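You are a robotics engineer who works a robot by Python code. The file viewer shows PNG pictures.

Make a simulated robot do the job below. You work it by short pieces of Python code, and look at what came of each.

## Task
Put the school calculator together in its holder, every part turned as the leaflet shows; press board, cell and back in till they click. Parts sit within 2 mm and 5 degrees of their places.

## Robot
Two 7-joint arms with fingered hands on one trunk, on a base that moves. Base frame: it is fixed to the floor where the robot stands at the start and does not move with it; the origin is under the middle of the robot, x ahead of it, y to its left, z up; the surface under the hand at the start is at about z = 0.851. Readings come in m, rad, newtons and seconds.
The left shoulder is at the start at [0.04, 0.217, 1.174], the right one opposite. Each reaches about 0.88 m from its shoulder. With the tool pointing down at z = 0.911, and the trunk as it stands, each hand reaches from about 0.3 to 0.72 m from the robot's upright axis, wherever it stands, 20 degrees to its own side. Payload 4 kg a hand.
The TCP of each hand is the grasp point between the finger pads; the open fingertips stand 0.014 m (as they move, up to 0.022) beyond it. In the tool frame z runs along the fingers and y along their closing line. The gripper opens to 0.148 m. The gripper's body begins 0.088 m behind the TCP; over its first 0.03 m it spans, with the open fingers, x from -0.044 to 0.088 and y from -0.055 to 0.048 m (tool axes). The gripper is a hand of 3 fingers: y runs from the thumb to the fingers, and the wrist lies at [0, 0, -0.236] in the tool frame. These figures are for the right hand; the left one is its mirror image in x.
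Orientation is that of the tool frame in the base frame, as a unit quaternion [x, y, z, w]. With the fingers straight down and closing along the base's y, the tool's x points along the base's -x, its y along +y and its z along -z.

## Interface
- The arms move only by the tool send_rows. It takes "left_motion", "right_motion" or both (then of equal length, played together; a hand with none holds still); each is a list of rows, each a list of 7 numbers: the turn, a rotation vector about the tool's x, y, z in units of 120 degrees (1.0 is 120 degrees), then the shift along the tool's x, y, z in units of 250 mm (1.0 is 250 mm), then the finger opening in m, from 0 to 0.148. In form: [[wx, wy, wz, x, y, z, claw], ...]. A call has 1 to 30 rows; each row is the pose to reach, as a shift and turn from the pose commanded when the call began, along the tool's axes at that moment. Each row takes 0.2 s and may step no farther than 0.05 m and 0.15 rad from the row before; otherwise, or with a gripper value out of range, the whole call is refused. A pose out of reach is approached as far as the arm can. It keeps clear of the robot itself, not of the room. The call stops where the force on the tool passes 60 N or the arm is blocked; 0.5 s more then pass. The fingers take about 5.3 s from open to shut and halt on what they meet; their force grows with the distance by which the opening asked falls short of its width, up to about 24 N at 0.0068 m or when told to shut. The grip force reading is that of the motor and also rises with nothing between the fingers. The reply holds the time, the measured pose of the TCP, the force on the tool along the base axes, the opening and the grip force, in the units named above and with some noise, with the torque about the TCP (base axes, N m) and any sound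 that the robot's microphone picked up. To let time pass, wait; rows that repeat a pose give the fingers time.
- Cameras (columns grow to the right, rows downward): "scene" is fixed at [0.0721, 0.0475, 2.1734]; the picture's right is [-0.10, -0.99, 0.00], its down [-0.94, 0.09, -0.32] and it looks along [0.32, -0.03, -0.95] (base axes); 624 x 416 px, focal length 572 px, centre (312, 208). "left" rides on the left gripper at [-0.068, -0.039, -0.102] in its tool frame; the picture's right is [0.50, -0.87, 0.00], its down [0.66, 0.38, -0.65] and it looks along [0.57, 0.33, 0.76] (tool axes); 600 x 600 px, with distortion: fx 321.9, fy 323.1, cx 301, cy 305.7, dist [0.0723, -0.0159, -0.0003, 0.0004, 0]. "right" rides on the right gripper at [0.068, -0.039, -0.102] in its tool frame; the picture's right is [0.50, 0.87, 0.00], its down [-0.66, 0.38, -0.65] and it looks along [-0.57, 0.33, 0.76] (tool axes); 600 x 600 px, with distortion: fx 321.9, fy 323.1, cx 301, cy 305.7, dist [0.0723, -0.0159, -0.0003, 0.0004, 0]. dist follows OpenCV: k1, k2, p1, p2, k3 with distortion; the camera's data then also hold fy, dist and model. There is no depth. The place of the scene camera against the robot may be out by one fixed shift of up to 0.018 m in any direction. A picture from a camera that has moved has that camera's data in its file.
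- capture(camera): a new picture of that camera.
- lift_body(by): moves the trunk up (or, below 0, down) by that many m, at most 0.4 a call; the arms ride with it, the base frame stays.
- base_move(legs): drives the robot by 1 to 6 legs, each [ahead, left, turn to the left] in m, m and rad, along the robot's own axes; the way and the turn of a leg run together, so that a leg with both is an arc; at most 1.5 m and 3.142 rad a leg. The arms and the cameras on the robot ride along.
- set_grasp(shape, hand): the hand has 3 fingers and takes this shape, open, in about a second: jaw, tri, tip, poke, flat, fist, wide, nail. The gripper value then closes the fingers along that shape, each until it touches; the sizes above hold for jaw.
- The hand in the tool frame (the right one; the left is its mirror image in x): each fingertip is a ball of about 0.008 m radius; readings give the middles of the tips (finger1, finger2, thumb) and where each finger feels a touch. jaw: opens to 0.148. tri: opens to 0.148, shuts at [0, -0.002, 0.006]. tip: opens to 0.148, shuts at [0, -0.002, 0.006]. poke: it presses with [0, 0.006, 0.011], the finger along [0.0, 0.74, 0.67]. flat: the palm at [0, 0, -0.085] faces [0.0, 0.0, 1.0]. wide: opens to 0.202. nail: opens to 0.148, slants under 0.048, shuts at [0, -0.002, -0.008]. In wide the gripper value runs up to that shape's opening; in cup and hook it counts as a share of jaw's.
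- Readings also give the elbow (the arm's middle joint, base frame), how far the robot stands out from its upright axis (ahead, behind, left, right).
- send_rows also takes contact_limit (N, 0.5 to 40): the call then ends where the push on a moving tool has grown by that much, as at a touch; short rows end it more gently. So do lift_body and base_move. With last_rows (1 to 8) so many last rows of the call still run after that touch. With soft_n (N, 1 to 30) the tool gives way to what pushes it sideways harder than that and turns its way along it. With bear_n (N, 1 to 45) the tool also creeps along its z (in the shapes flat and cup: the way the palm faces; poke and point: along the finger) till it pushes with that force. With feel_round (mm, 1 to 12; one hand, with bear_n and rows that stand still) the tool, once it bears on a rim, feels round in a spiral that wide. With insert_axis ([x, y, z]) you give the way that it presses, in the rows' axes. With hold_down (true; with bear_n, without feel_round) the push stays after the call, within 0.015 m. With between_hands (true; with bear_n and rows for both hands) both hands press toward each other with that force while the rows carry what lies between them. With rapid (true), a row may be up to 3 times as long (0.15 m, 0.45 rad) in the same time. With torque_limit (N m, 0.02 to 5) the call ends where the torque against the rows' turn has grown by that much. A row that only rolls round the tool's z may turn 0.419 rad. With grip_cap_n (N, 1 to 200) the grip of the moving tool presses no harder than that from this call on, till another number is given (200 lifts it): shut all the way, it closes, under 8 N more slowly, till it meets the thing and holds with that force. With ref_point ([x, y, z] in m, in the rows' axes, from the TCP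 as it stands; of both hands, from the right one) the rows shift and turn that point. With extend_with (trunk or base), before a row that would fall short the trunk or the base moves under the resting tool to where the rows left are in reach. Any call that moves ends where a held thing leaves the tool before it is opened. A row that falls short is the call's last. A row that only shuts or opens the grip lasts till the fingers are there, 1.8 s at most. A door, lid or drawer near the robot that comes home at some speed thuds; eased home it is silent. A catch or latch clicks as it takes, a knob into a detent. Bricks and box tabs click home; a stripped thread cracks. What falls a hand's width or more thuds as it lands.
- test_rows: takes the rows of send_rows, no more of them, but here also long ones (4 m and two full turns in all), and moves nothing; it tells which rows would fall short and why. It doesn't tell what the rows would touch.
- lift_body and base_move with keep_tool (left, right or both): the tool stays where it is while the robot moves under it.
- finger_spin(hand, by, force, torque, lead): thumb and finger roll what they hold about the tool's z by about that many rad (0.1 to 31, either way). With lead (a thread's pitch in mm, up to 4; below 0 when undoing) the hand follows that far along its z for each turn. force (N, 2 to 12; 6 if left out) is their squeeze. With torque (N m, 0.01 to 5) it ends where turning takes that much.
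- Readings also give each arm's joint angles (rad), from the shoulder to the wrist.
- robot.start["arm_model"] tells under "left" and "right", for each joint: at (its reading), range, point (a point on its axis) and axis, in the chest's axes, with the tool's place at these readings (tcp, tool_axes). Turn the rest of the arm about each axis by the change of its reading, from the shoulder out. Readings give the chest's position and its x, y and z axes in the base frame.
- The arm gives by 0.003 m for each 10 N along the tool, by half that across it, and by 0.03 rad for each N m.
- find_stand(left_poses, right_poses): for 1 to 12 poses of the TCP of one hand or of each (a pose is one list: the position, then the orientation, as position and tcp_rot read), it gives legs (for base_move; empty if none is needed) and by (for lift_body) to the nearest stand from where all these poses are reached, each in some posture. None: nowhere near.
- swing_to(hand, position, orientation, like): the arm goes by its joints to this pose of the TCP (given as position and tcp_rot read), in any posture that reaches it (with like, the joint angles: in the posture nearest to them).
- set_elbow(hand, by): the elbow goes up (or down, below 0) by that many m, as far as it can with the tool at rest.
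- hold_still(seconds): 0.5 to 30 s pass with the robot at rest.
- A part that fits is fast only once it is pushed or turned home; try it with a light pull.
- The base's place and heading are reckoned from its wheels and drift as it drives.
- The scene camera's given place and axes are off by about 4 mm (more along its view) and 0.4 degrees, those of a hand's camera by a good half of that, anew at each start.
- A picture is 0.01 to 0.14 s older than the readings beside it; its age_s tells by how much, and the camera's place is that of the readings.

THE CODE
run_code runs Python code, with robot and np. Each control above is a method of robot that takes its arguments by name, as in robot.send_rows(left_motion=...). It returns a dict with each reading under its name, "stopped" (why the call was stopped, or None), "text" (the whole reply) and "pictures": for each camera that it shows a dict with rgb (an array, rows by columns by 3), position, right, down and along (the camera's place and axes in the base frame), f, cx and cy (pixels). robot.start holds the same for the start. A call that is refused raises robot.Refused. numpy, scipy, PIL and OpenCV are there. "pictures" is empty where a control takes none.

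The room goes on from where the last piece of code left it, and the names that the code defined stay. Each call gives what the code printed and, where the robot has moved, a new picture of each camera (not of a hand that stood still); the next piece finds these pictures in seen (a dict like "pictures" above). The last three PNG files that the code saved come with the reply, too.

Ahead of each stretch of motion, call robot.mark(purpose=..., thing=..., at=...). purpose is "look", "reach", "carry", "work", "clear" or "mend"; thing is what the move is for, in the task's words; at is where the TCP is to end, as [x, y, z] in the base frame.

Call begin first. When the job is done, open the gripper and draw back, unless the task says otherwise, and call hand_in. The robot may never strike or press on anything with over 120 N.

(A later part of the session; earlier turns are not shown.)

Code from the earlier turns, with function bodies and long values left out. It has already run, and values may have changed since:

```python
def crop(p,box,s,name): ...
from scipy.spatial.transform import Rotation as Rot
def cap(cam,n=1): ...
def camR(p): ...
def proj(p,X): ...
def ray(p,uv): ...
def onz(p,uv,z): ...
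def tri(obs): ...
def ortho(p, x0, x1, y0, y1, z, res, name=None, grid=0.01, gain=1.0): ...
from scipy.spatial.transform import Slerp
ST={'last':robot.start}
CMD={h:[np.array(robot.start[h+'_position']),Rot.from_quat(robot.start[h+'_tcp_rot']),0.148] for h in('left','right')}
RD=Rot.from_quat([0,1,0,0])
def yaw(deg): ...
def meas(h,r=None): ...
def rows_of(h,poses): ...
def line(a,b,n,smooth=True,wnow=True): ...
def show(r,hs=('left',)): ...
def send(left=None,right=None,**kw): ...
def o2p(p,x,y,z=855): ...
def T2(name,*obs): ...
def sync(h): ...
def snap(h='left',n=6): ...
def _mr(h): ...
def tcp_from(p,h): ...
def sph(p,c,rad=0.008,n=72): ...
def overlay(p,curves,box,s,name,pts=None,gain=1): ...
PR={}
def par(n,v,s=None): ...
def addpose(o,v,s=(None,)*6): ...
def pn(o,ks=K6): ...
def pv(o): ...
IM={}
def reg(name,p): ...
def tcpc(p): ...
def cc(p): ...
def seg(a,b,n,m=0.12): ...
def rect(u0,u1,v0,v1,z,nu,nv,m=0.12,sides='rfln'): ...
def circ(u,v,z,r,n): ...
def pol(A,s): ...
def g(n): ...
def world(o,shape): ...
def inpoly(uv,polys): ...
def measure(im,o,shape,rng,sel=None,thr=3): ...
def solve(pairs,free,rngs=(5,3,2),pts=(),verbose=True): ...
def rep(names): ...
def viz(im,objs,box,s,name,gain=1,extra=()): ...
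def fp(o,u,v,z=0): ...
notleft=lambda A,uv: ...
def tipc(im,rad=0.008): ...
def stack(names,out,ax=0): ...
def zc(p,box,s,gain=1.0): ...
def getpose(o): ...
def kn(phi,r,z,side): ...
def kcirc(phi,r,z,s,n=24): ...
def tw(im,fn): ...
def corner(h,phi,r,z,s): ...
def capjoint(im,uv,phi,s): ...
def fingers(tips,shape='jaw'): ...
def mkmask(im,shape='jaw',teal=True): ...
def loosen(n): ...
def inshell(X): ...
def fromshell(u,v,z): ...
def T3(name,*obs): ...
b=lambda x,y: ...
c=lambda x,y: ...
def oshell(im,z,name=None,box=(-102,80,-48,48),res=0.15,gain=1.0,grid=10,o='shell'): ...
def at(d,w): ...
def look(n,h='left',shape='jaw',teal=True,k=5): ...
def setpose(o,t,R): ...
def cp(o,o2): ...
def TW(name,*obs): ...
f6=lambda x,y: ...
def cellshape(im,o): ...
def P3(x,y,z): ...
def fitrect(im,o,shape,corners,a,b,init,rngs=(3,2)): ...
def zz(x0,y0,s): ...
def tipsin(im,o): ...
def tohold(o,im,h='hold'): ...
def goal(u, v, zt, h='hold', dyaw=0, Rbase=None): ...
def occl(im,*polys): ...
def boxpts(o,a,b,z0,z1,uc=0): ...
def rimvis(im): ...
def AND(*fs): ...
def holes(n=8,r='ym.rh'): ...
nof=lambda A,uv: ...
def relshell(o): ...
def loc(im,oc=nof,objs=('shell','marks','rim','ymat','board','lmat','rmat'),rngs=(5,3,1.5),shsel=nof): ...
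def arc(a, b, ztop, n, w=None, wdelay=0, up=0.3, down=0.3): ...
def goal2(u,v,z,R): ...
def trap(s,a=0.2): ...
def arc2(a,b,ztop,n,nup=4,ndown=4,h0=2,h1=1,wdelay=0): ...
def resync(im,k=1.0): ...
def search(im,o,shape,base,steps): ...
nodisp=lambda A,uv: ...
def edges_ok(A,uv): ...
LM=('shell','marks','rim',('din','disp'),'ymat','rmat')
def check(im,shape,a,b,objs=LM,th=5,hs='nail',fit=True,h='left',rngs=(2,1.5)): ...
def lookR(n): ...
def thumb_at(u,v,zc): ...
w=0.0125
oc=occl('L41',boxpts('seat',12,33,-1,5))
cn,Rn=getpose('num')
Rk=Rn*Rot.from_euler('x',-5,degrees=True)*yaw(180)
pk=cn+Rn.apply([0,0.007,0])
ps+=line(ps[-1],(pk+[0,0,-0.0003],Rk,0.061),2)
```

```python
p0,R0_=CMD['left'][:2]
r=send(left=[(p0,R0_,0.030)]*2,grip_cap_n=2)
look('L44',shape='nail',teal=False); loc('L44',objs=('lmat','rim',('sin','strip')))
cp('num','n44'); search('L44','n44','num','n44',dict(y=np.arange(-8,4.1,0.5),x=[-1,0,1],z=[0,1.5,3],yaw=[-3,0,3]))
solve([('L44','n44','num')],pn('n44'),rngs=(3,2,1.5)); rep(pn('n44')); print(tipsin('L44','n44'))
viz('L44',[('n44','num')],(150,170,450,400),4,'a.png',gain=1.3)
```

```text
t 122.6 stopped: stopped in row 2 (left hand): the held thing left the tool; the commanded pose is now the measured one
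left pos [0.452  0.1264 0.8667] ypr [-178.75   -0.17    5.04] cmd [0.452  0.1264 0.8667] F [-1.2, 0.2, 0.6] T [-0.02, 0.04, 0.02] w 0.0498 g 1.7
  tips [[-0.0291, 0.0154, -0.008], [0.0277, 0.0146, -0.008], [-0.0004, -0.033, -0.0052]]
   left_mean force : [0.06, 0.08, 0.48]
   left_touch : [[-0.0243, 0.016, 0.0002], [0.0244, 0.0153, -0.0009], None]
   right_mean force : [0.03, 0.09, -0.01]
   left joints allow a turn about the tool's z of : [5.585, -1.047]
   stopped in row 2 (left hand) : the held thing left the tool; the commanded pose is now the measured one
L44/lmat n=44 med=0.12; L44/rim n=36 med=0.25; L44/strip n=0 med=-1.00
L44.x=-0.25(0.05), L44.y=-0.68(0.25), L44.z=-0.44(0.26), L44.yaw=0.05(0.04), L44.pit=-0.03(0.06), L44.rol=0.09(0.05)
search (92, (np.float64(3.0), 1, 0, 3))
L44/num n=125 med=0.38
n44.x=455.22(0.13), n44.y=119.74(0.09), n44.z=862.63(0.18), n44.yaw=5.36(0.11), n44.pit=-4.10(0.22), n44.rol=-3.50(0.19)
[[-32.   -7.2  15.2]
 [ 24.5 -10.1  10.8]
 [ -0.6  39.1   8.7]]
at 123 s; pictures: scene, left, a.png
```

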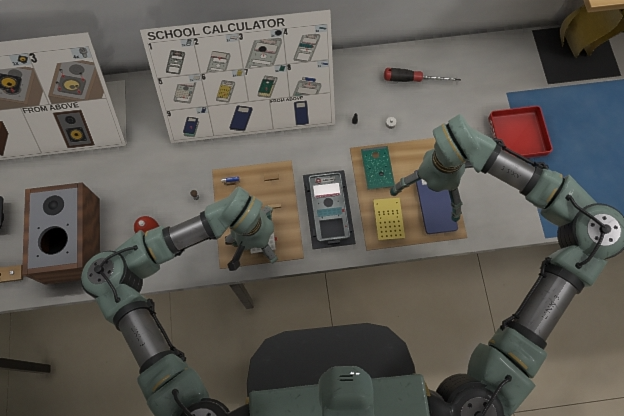

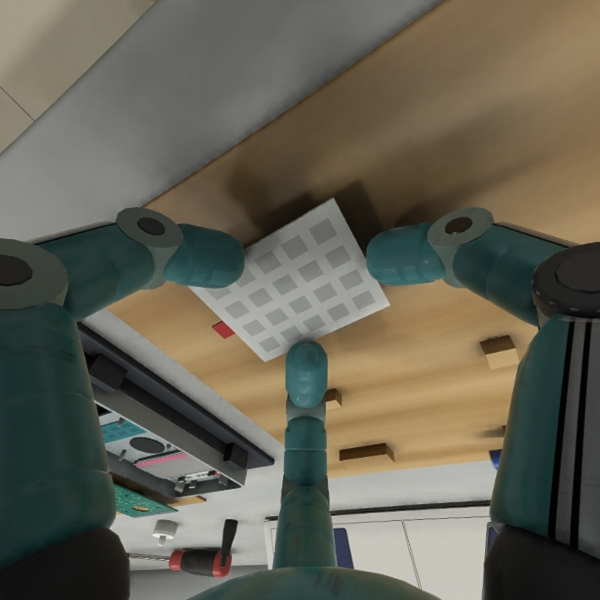

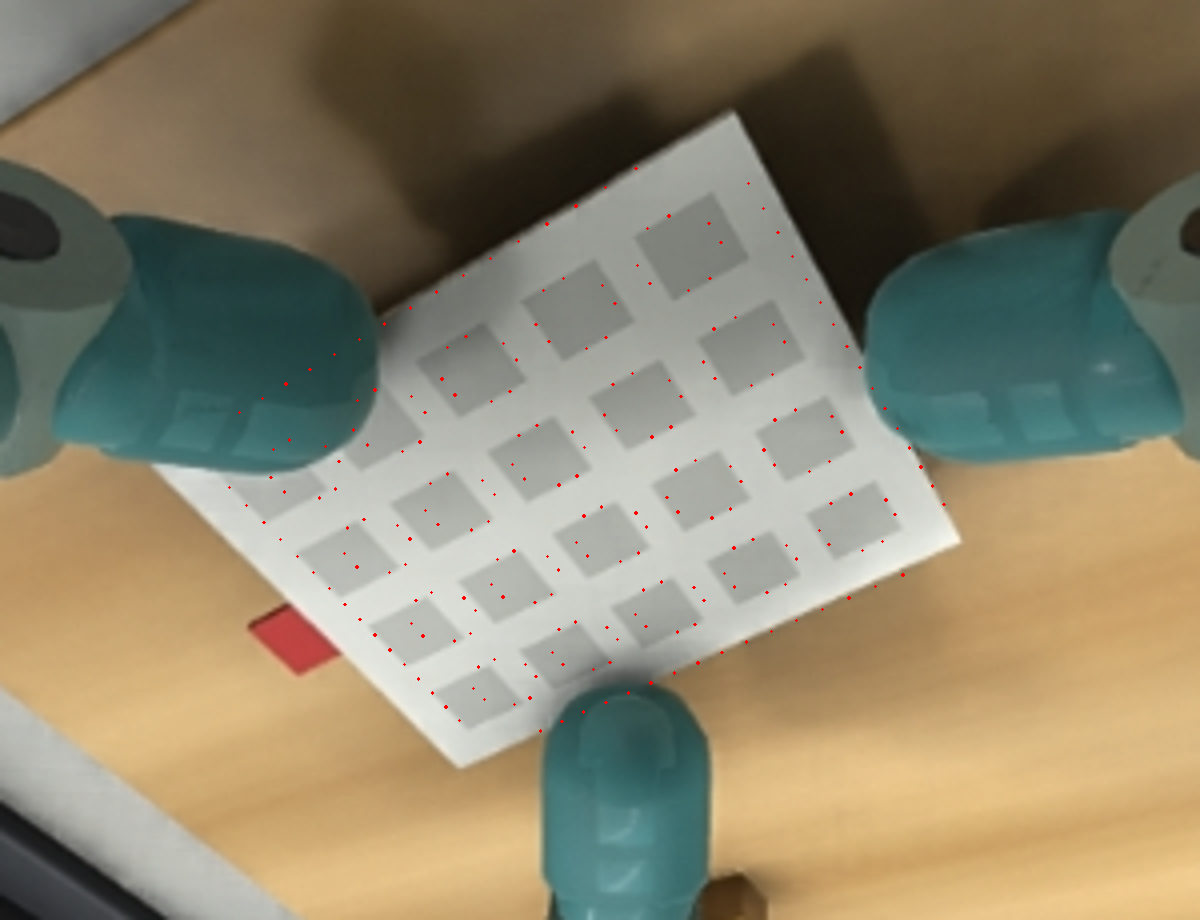

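```python
z=zz(150,170,4)
fitrect('L44','n44','num',{(-1,1):z(735,111),(1,1):z(961,541),(1,-1):z(460,769)},25.37,30.26,(cn+[0,0,0.002],Rn*Rot.from_euler('x',-8,degrees=True)),rngs=(3,2,1.5)); print(tipsin('L44','n44'))
t,R=tcpc(IM['L44']); c5,R5=getpose('n44'); print([np.round(R5.inv().apply(t+R.apply(q)-c5)*1000,1) for q in ST['last']['left_touch'] if q])
viz('L44',[('n44','num')],(150,170,450,400),4,'a.png',gain=1.3)
```

```text
L44/num n=194 med=0.10
n44.x=451.76(0.06), n44.y=121.28(0.04), n44.z=867.81(0.09), n44.yaw=1.69(0.06), n44.pit=-0.23(0.11), n44.rol=-8.74(0.11)
[[-29.2 -11.1   6.6]
 [ 27.6 -10.6   6.3]
 [ -0.2  37.2   6.8]]
[array([-24.4, -11.2,  -1.7]), array([ 24.3, -10.8,  -0.9])]
at 123 s; pictures: a.png
```

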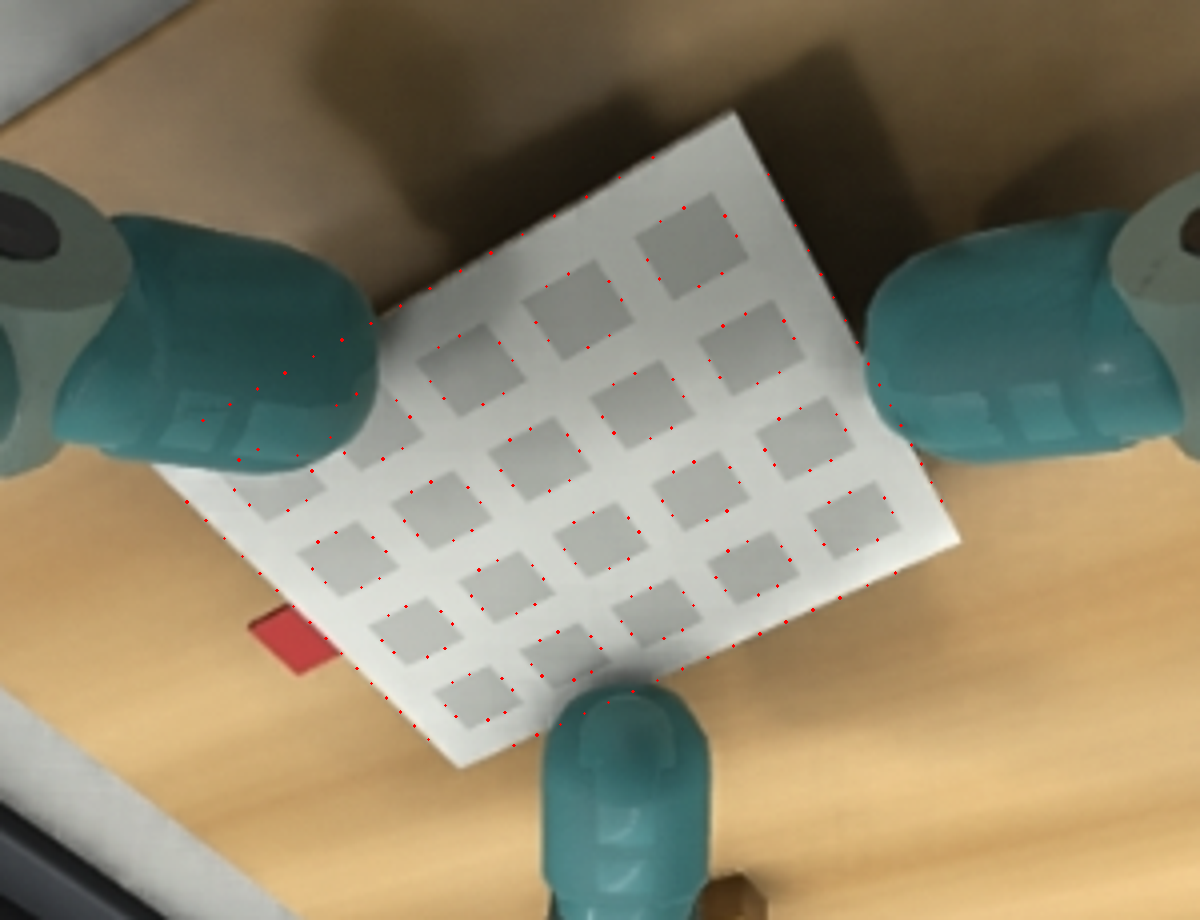

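```python
resync('L44'); p0,R0_=CMD['left'][:2]; p1=p0+[0,0,-0.0023]
r=send(left=line(CMD['left'],(p1,R0_,0.046),3))
look('L45',shape='nail',teal=False); loc('L45',objs=('lmat','rim'))
cp('n44','n45'); PR['n45.z']-=1; PR['n45.rol']=-3; search('L45','n45','num','n45',dict(y=np.arange(-2,2.1,0.5),z=[-0.7,0,0.7],rol=[-4,-2,0,2,3]))
solve([('L45','n45','num')],pn('n45'),rngs=(3,2,1.5)); rep(pn('n45')); print(tipsin('L45','n45'))
```

```text
t 126.6 stopped: None
left pos [0.4527 0.1267 0.8649] ypr [-178.75   -0.17    5.04] cmd [0.4516 0.1258 0.8642] F [0.3, -1.5, 1.1] T [-0.02, 0.05, 0.04] w 0.0495 g 1.9
  tips [[-0.0291, 0.0154, -0.008], [0.0277, 0.0146, -0.008], [-0.0004, -0.033, -0.0052]]
   left_touch : [[-0.0245, 0.0158, -0.0015], [0.0251, 0.0158, -0.0013], None]
   left joints allow a turn about the tool's z of : [5.585, -1.047]
L45/lmat n=44 med=0.09; L45/rim n=29 med=0.15
L45.x=-0.40(0.05), L45.y=-0.88(0.26), L45.z=0.04(0.26), L45.yaw=0.09(0.04), L45.pit=-0.01(0.06), L45.rol=0.03(0.05)
search (195, (np.float64(0.0), 0, -2))
L45/num n=193 med=0.10
n45.x=451.89(0.06), n45.y=121.51(0.04), n45.z=867.06(0.09), n45.yaw=1.85(0.06), n45.pit=-0.27(0.11), n45.rol=-5.62(0.10)
[[-29.1 -10.7   6.5]
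 [ 27.7 -10.3   6.1]
 [ -0.1  37.5   4. ]]
at 127 s; pictures: scene
```

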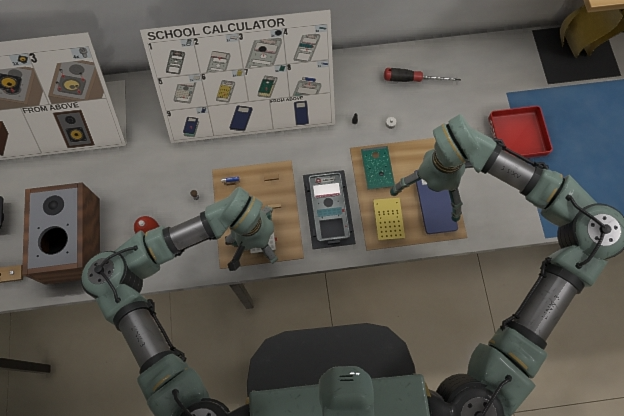

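```python
robot.mark(purpose='carry',thing='number keys',at=[0.468,-0.04,0.878])
resync('L45',0.6); a=CMD['left']; piv=np.array([-0.0007,0.015,-0.001]); pw=a[0]+a[1].apply(piv)
R1_=Rn*Rot.from_euler('x',9,degrees=True)*yaw(180); sl=Slerp([0,1],Rot.concatenate([a[1],R1_]))
ps=[]
for i in range(1,6):
    s=trap(i/5); Rr=sl(min(s,1)); ps.append((pw+[0,0,0.004*s]-Rr.apply(piv),Rr,0.04))
r=send(left=ps)
look('L46',shape='nail',teal=False); loc('L46',objs=('lmat','rim'))
def fitnum(im,prev):
    tohold(*prev); t0_,R0h=getpose('hold'); best=None
    for ang in np.arange(-36,20,1.5):
        Rx=Rot.from_euler('x',ang,degrees=True); setpose('hold',piv+Rx.apply(t0_-piv),Rx*R0h); n=len(measure(im,'hold@'+im,'num',1)['idx'])
        if best is None or n>best[0]: best=(n,ang)
    Rx=Rot.from_euler('x',best[1],degrees=True); setpose('hold',piv+Rx.apply(t0_-piv),Rx*R0h); print(best)
    solve([(im,'hold@'+im,'num')],pn('hold'),rngs=(3,2,1.5)); rep(pn('hold')); print(tipsin(im,'hold@'+im)); print(relshell('hold@'+im))
fitnum('L46',('n45','L45'))
viz('L46',[('hold@L46','num')],(150,150,450,400),4,'a.png',gain=1.3)
```

```text
t 127.9 stopped: None
left pos [0.4522 0.126  0.8739] ypr [-178.51    0.     -9.18] cmd [0.4517 0.126  0.8724] F [-0.3, 0.3, 0.2] T [-0.02, 0.02, 0.0] w 0.0495 g 2.0
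  tips [[-0.0283, 0.0145, -0.0082], [0.0278, 0.0141, -0.0074], [-0.0004, -0.033, -0.0052]]
   left_touch : [[-0.0246, 0.0158, -0.0001], [0.0246, 0.0143, -0.0015], None]
   left joints allow a turn about the tool's z of : [5.585, -1.047]
L46/lmat n=52 med=0.09; L46/rim n=9 med=0.32
L46.x=-0.57(0.03), L46.y=-0.34(0.11), L46.z=-1.13(0.07), L46.yaw=-0.03(0.04), L46.pit=0.03(0.03), L46.rol=0.07(0.06)
(192, np.float64(-4.5))
L46/num n=191 med=0.11
hold.x=0.02(0.06), hold.y=4.43(0.04), hold.z=-0.72(0.09), hold.yaw=-0.30(0.06), hold.pit=0.46(0.11), hold.rol=175.39(0.11)
[[-28.3 -10.5   6.9]
 [ 27.8 -10.3   5.7]
 [ -0.2  36.9   7.5]]
[-76.45 168.6    7.56   0.15  -0.55   4.65]
at 129 s; pictures: scene, left, a.png
```

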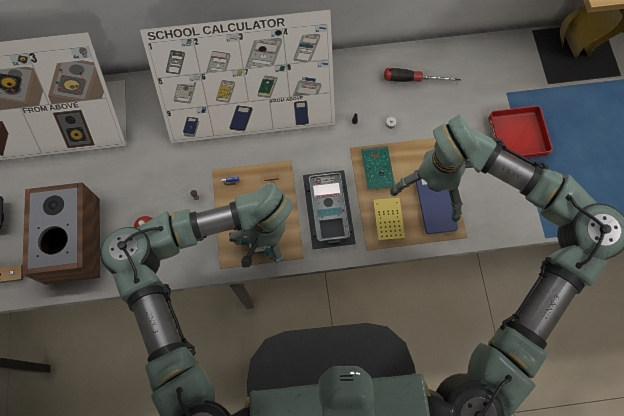

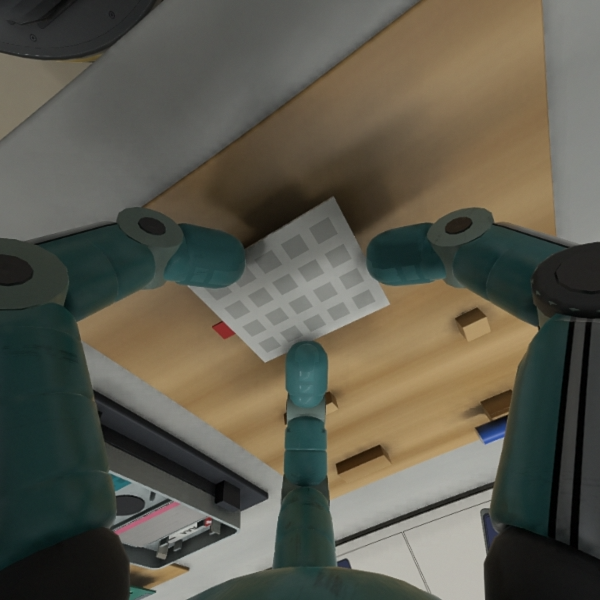

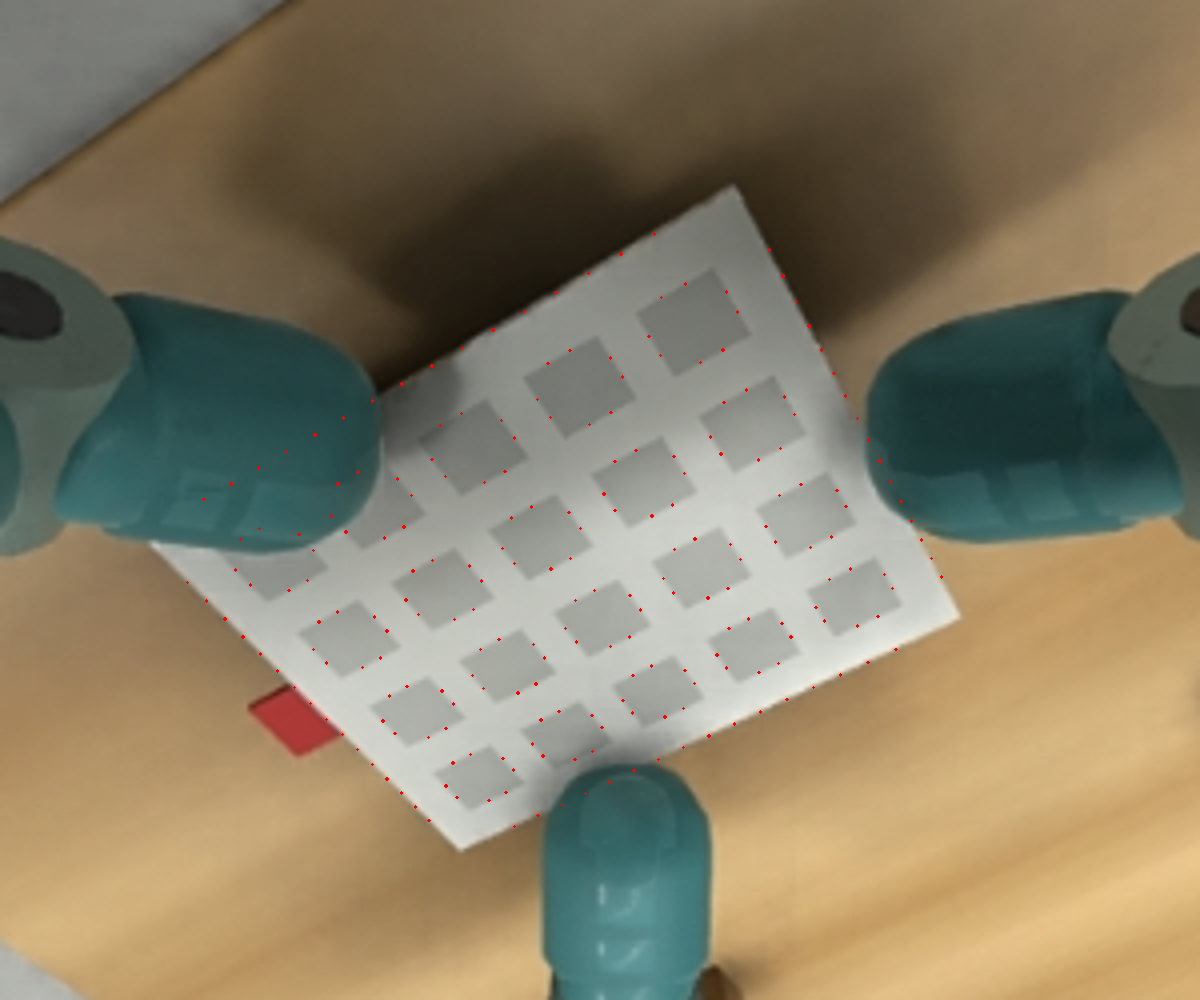

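```python
import inspect
look('L47','left',shape='nail',teal=False,k=5)
s=cap('scene',3); r_=cap('right',3)
viz('L47',[('hold@L47','num')],(0,0,600,600),1.5,'a.png',extra=tipc('L47'))
zc(s,(200,90,460,300),4).save('b.png'); zc(r_,(0,0,600,600),1.5).save('c.png')
print(tipsin('L46','hold@L46'))
print(robot.start.keys())
```

```text
[[-28.3 -10.5   6.9]
 [ 27.8 -10.3   5.7]
 [ -0.2  36.9   7.5]]
dict_keys(['stopped', 'text', 't', 'left_position', 'left_tcp_rot', 'left_ft_force', 'left_ft_torque', 'left_width', 'left_grip_force', 'left_shape', 'left_fingertips', 'left_joint angles', 'left_elbow', 'right_position', 'right_tcp_rot', 'right_ft_force', 'right_ft_torque', 'right_width', 'right_grip_force', 'right_shape', 'right_fingertips', 'right_joint angles', 'right_elbow', 'trunk travel left (down, up)', 'robot x, y, heading', 'stands out', 'chest position', 'chest axes', 'pictures', 'arm_model'])
at 132 s; pictures: a.png, b.png, c.png
```

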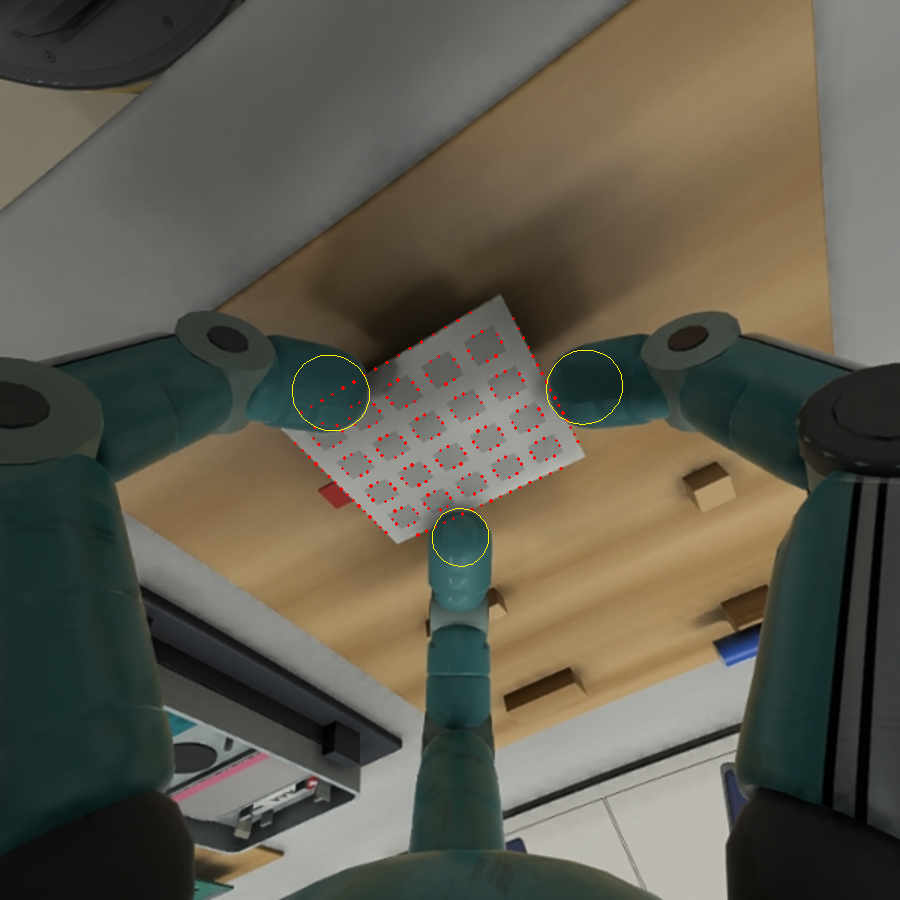

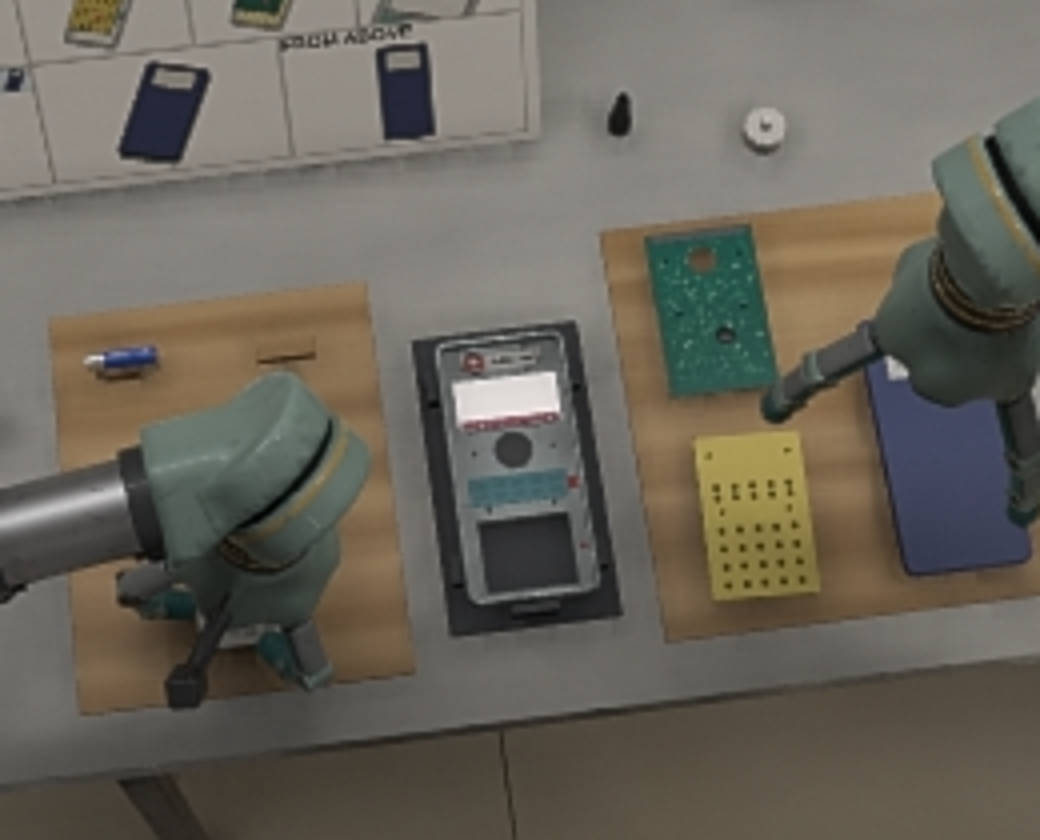

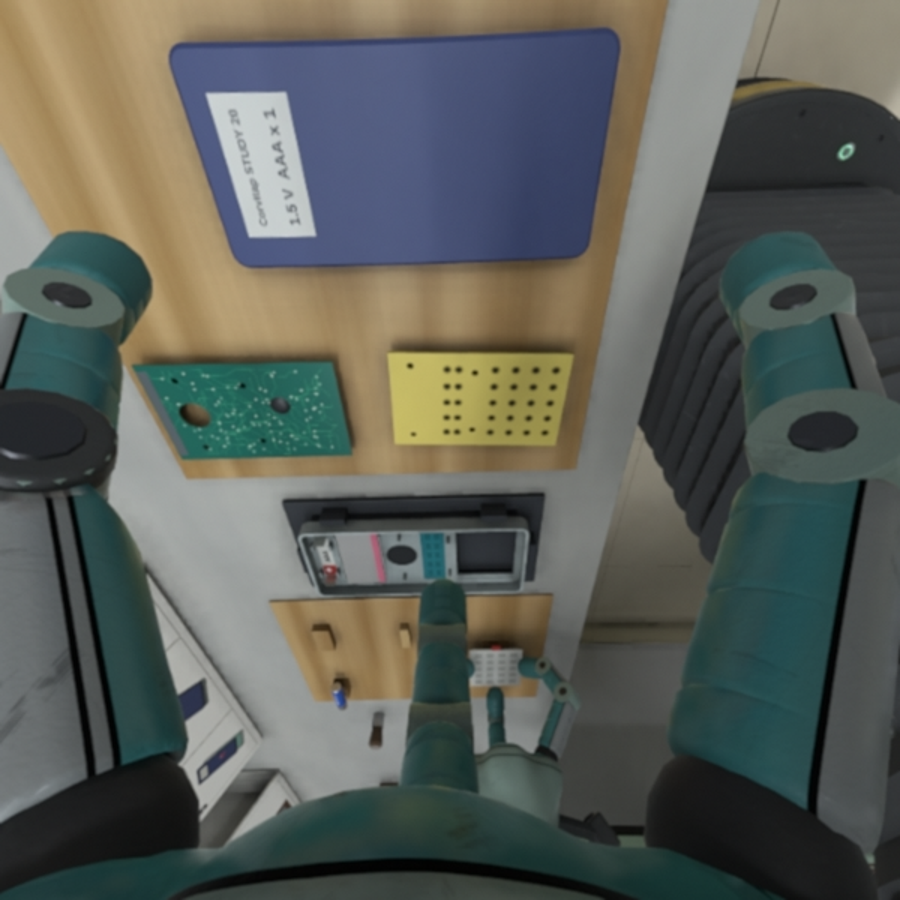

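```python
resync('L46',0.7)
Rs=getpose('shell')[1]
def Rgoal(pit=0,rol=0,dyaw=0,h='hold'): return getpose('shell')[1]*Rot.from_euler('ZYX',[dyaw,pit,rol],degrees=True)*getpose(h)[1].inv()
Rg=Rgoal(5,0.5); pg=goal2(-65.1,0.4,18,Rg); print(pg,(Rg*RD.inv()).as_euler('ZYX',degrees=True))
robot.mark(purpose='carry',thing='number keys',at=list(map(float,goal2(-65.1,0.3,9,Rg))))
r=send(left=arc2(CMD['left'],(pg,Rg,0.04),0.897,14,nup=4,ndown=4,h0=1,h1=1))
look('L48','left',shape='nail',teal=False,k=6)
solve([('L48','hold@L48','num')],pn('hold'),rngs=(4,2,1.5)); rep(pn('hold'))
viz('L48',[('hold@L48','num'),('shell','shell'),('shell','rim')],(0,100,600,600),2,'a.png',extra=tipc('L48'))
```

```text
[ 0.4678 -0.042   0.8824] [-178.7441   -5.4831   -5.0804]
t 135.6 stopped: None
left pos [ 0.467  -0.0424  0.882 ] ypr [-178.72   -5.45   -5.11] cmd [ 0.4678 -0.042   0.8824] F [-0.1, -0.1, -0.5] T [0.0, -0.05, -0.03] w 0.0495 g 2.2
  tips [[-0.0283, 0.0145, -0.0082], [0.0278, 0.0141, -0.0074], [-0.0004, -0.033, -0.0052]]
   left_touch : [[-0.0253, 0.0156, -0.0004], [0.0249, 0.0141, -0.0015], None]
   left joints allow a turn about the tool's z of : [5.411, -1.047]
L48/num n=192 med=0.09
hold.x=0.07(0.06), hold.y=4.42(0.04), hold.z=-0.67(0.09), hold.yaw=-0.26(0.06), hold.pit=0.47(0.11), hold.rol=175.21(0.11)
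at 137 s; pictures: scene, left, a.png
```

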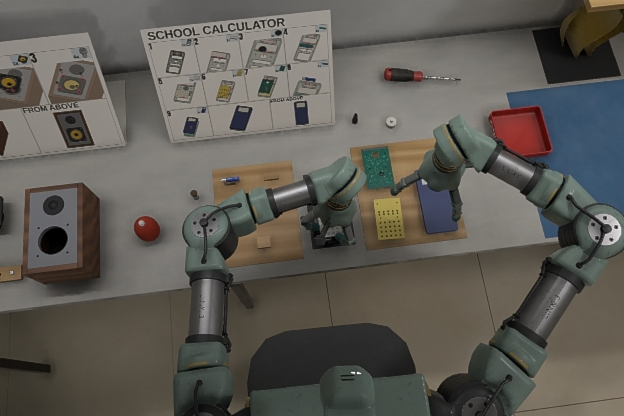

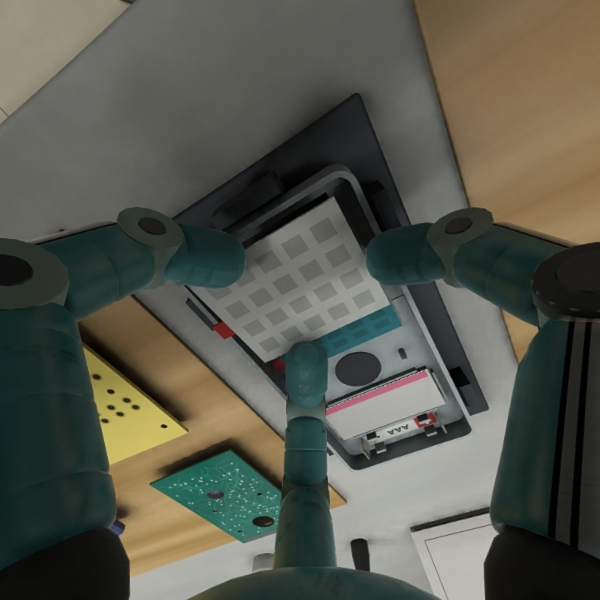

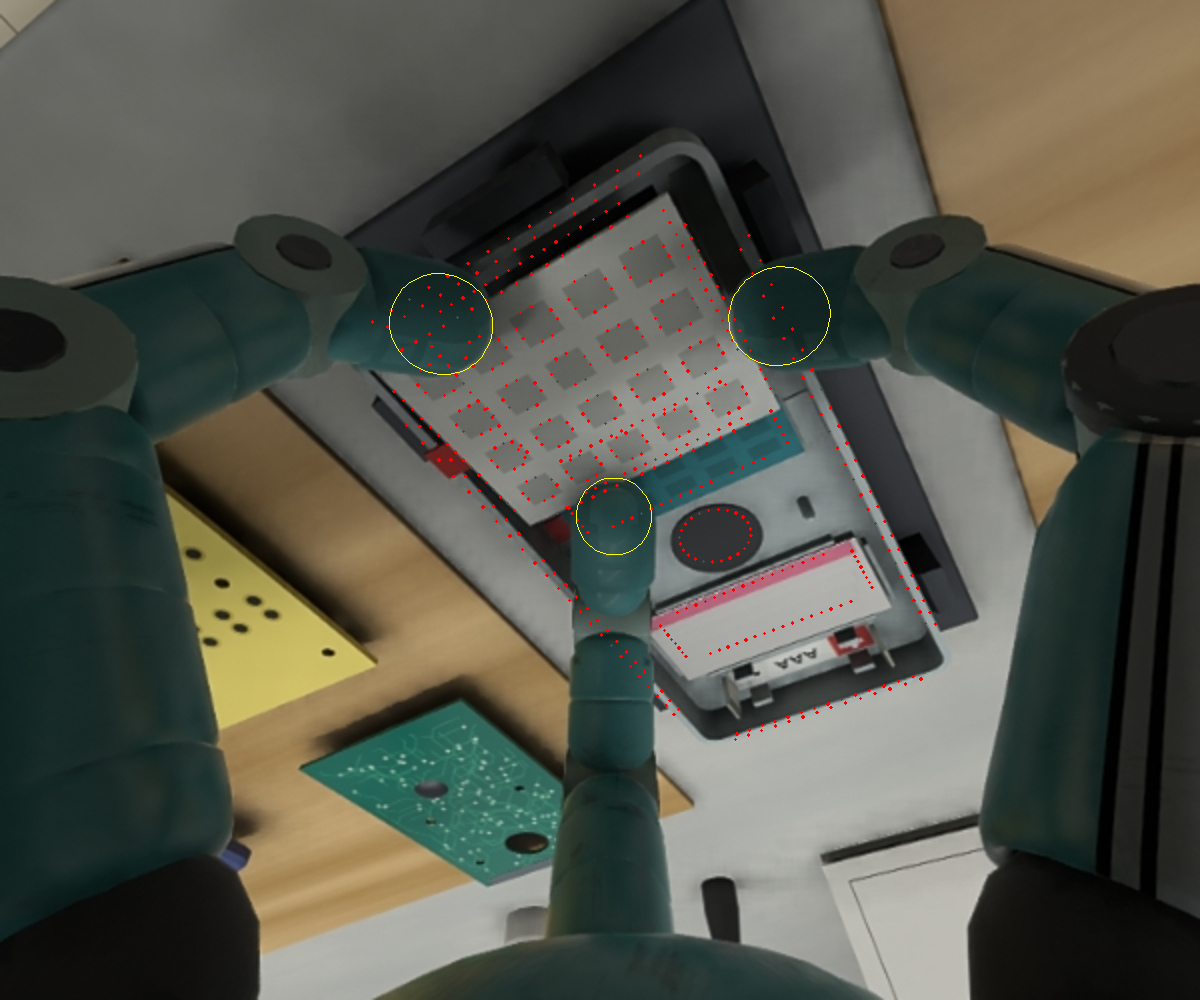

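```python
im='L48'
oc=occl(im,boxpts('hold@'+im,25.4,30.3,-5,0))
loc(im,AND(oc,edges_ok),objs=('shell','marks','rim',('din','disp'),('sin','strip'),'ymat','board'),shsel=nodisp)
print('part',relshell('hold@'+im)); print(tipsin(im,'shell').tolist())
lookR('R48')
viz('L48',[('hold@L48','numo'),('shell','shell'),('shell','rim'),('ymat','ymat'),('board','board')],(100,130,500,550),3,'a.png',gain=1.4)
viz('R48',[('hold@L48','numo'),('shell','rim')],(250,310,400,420),7,'b.png',gain=1.4)
print({k:round(v,2) for k,v in PR.items() if k.startswith('nu.') or k.startswith('sh.')})
```

```text
L48/shell n=6 med=1.17; L48/marks n=14 med=0.19; L48/rim n=59 med=0.11; L48/disp n=34 med=0.06; L48/strip n=65 med=0.09; L48/ymat n=15 med=0.12; L48/board n=74 med=0.20
L48.x=0.01(0.06), L48.y=-0.19(0.03), L48.z=-0.21(0.07), L48.yaw=0.05(0.02), L48.pit=-0.06(0.03), L48.rol=-0.01(0.03)
part [-65.48   0.03  17.58   0.02   4.96   0.25]
[[-93.1, -10.6, 26.9], [-37.4, -10.3, 20.8], [-65.1, 36.9, 25.4]]
R48/ymat n=232 med=0.10; R48/board n=129 med=0.12; R48/rmat n=80 med=0.16
R48.x=0.05(0.20), R48.y=-1.37(0.18), R48.z=0.31(0.17), R48.yaw=0.03(0.04), R48.pit=0.01(0.06), R48.rol=-0.12(0.06)
{'sh.rn': np.float64(9.38), 'sh.d0': np.float64(21.23), 'sh.d1': np.float64(42.93), 'sh.dw': np.float64(28.88), 'sh.f0': np.float64(-30.73), 'sh.f1': np.float64(-17.25), 'sh.fw': np.float64(27.74), 'sh.n0': np.float64(-87.83), 'sh.n1': np.float64(-42.31), 'sh.nw': np.float64(27.74), 'nu.a': np.float64(25.37), 'nu.b': np.float64(30.26), 'nu.pu': np.float64(11.32), 'nu.pv': np.float64(11.02), 'nu.su': np.float64(3.43), 'nu.sv': np.float64(3.65)}
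at 140 s; pictures: a.png, b.png
```

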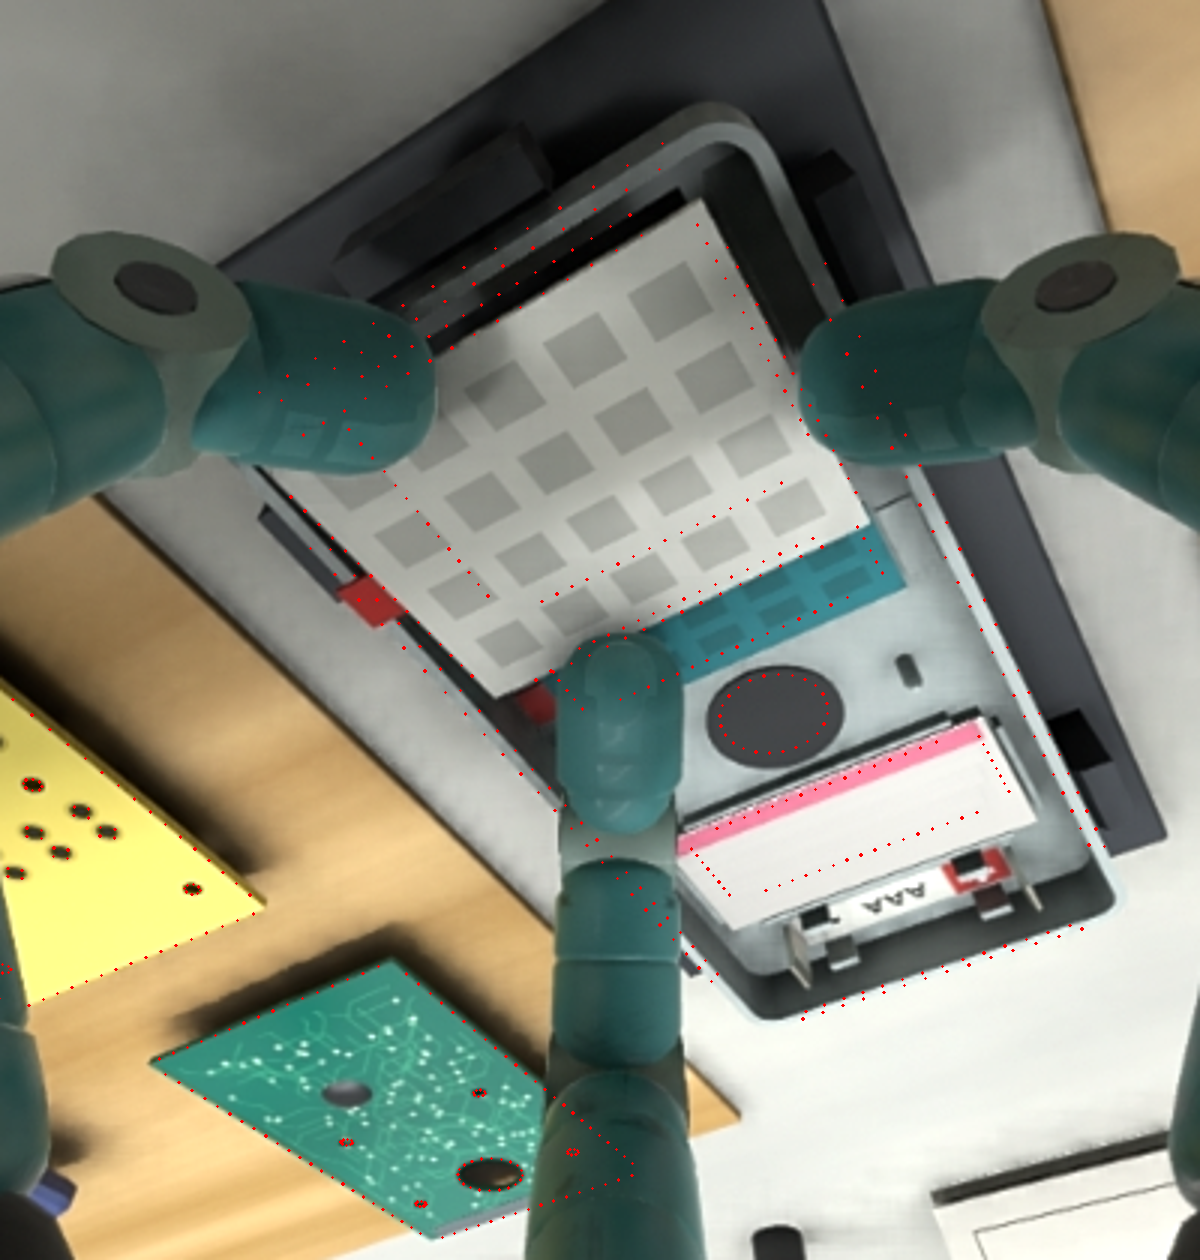

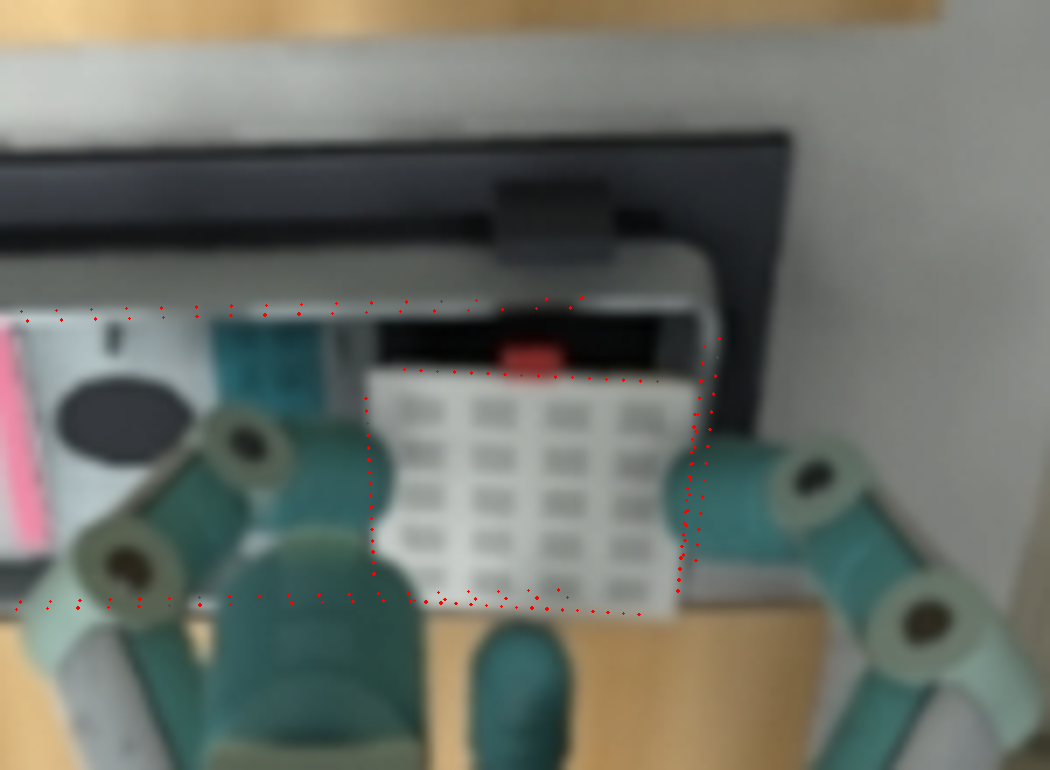

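```python
resync('L48',0.6)
Rg=Rgoal(7,4); pg=goal2(-64.8,0.3,9.4,Rg)
r=send(left=line(CMD['left'],(pg,Rg,0.04),4),contact_limit=2.5)
def chk(im,shape,a,b,objs,th=5,hs='nail',h='left',rngs=(3,2,1.5),k=6,hold='hold',uc=0):
    look(im,h,shape=hs,teal=False,k=k)
    solve([(im,hold+'@'+im,shape)],pn(hold),rngs=rngs); rep(pn(hold))
    oc=occl(im,boxpts(hold+'@'+im,a,b,-th,0,uc)); loc(im,AND(oc,edges_ok),objs=objs,shsel=nodisp)
    print('part',relshell(hold+'@'+im)); print(tipsin(im,'shell').tolist())
OB5=('marks','rim',('din','disp'),('sin','strip'),'ymat','board')
chk('L49','num',25.4,30.3,OB5)
lookR('R49')
viz('L49',[('hold@L49','numo'),('shell','rim')],(130,130,480,480),3,'a.png',gain=1.4)
viz('R49',[('hold@L49','numo'),('shell','rim')],(250,310,400,420),7,'b.png',gain=1.4)
```

```text
t 143.4 stopped: None
left pos [ 0.468  -0.0417  0.876 ] ypr [-178.65   -7.49   -8.25] cmd [ 0.4681 -0.0421  0.8741] F [-0.6, 0.5, -0.2] T [0.01, 0.02, 0.0] w 0.0495 g 1.5
  tips [[-0.0283, 0.0145, -0.0082], [0.0278, 0.0141, -0.0074], [-0.0004, -0.033, -0.0052]]
   left_touch : [[-0.0248, 0.0158, 0.0], [0.0249, 0.014, -0.0011], None]
   left joints allow a turn about the tool's z of : [5.236, -1.047]
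L49/num n=192 med=0.10
hold.x=0.05(0.06), hold.y=4.41(0.04), hold.z=-0.69(0.09), hold.yaw=-0.27(0.06), hold.pit=0.44(0.11), hold.rol=175.23(0.11)
L49/marks n=14 med=0.19; L49/rim n=53 med=0.12; L49/disp n=39 med=0.09; L49/strip n=93 med=0.13; L49/ymat n=0 med=-1.00; L49/board n=53 med=0.22
L49.x=-0.43(0.06), L49.y=0.05(0.03), L49.z=-0.45(0.08), L49.yaw=-0.00(0.02), L49.pit=-0.06(0.03), L49.rol=-0.00(0.03)
part [-65.14   0.18  10.08  -0.03   7.01   3.56]
[[-92.5, -10.8, 19.7], [-37.0, -10.5, 11.7], [-64.2, 36.5, 19.9]]
R49/ymat n=232 med=0.10; R49/board n=129 med=0.12; R49/rmat n=80 med=0.16
R49.x=0.52(0.20), R49.y=-1.02(0.18), R49.z=-0.05(0.17), R49.yaw=0.03(0.04), R49.pit=0.00(0.06), R49.rol=-0.12(0.06)
at 147 s; pictures: scene, left, a.png, b.png
```

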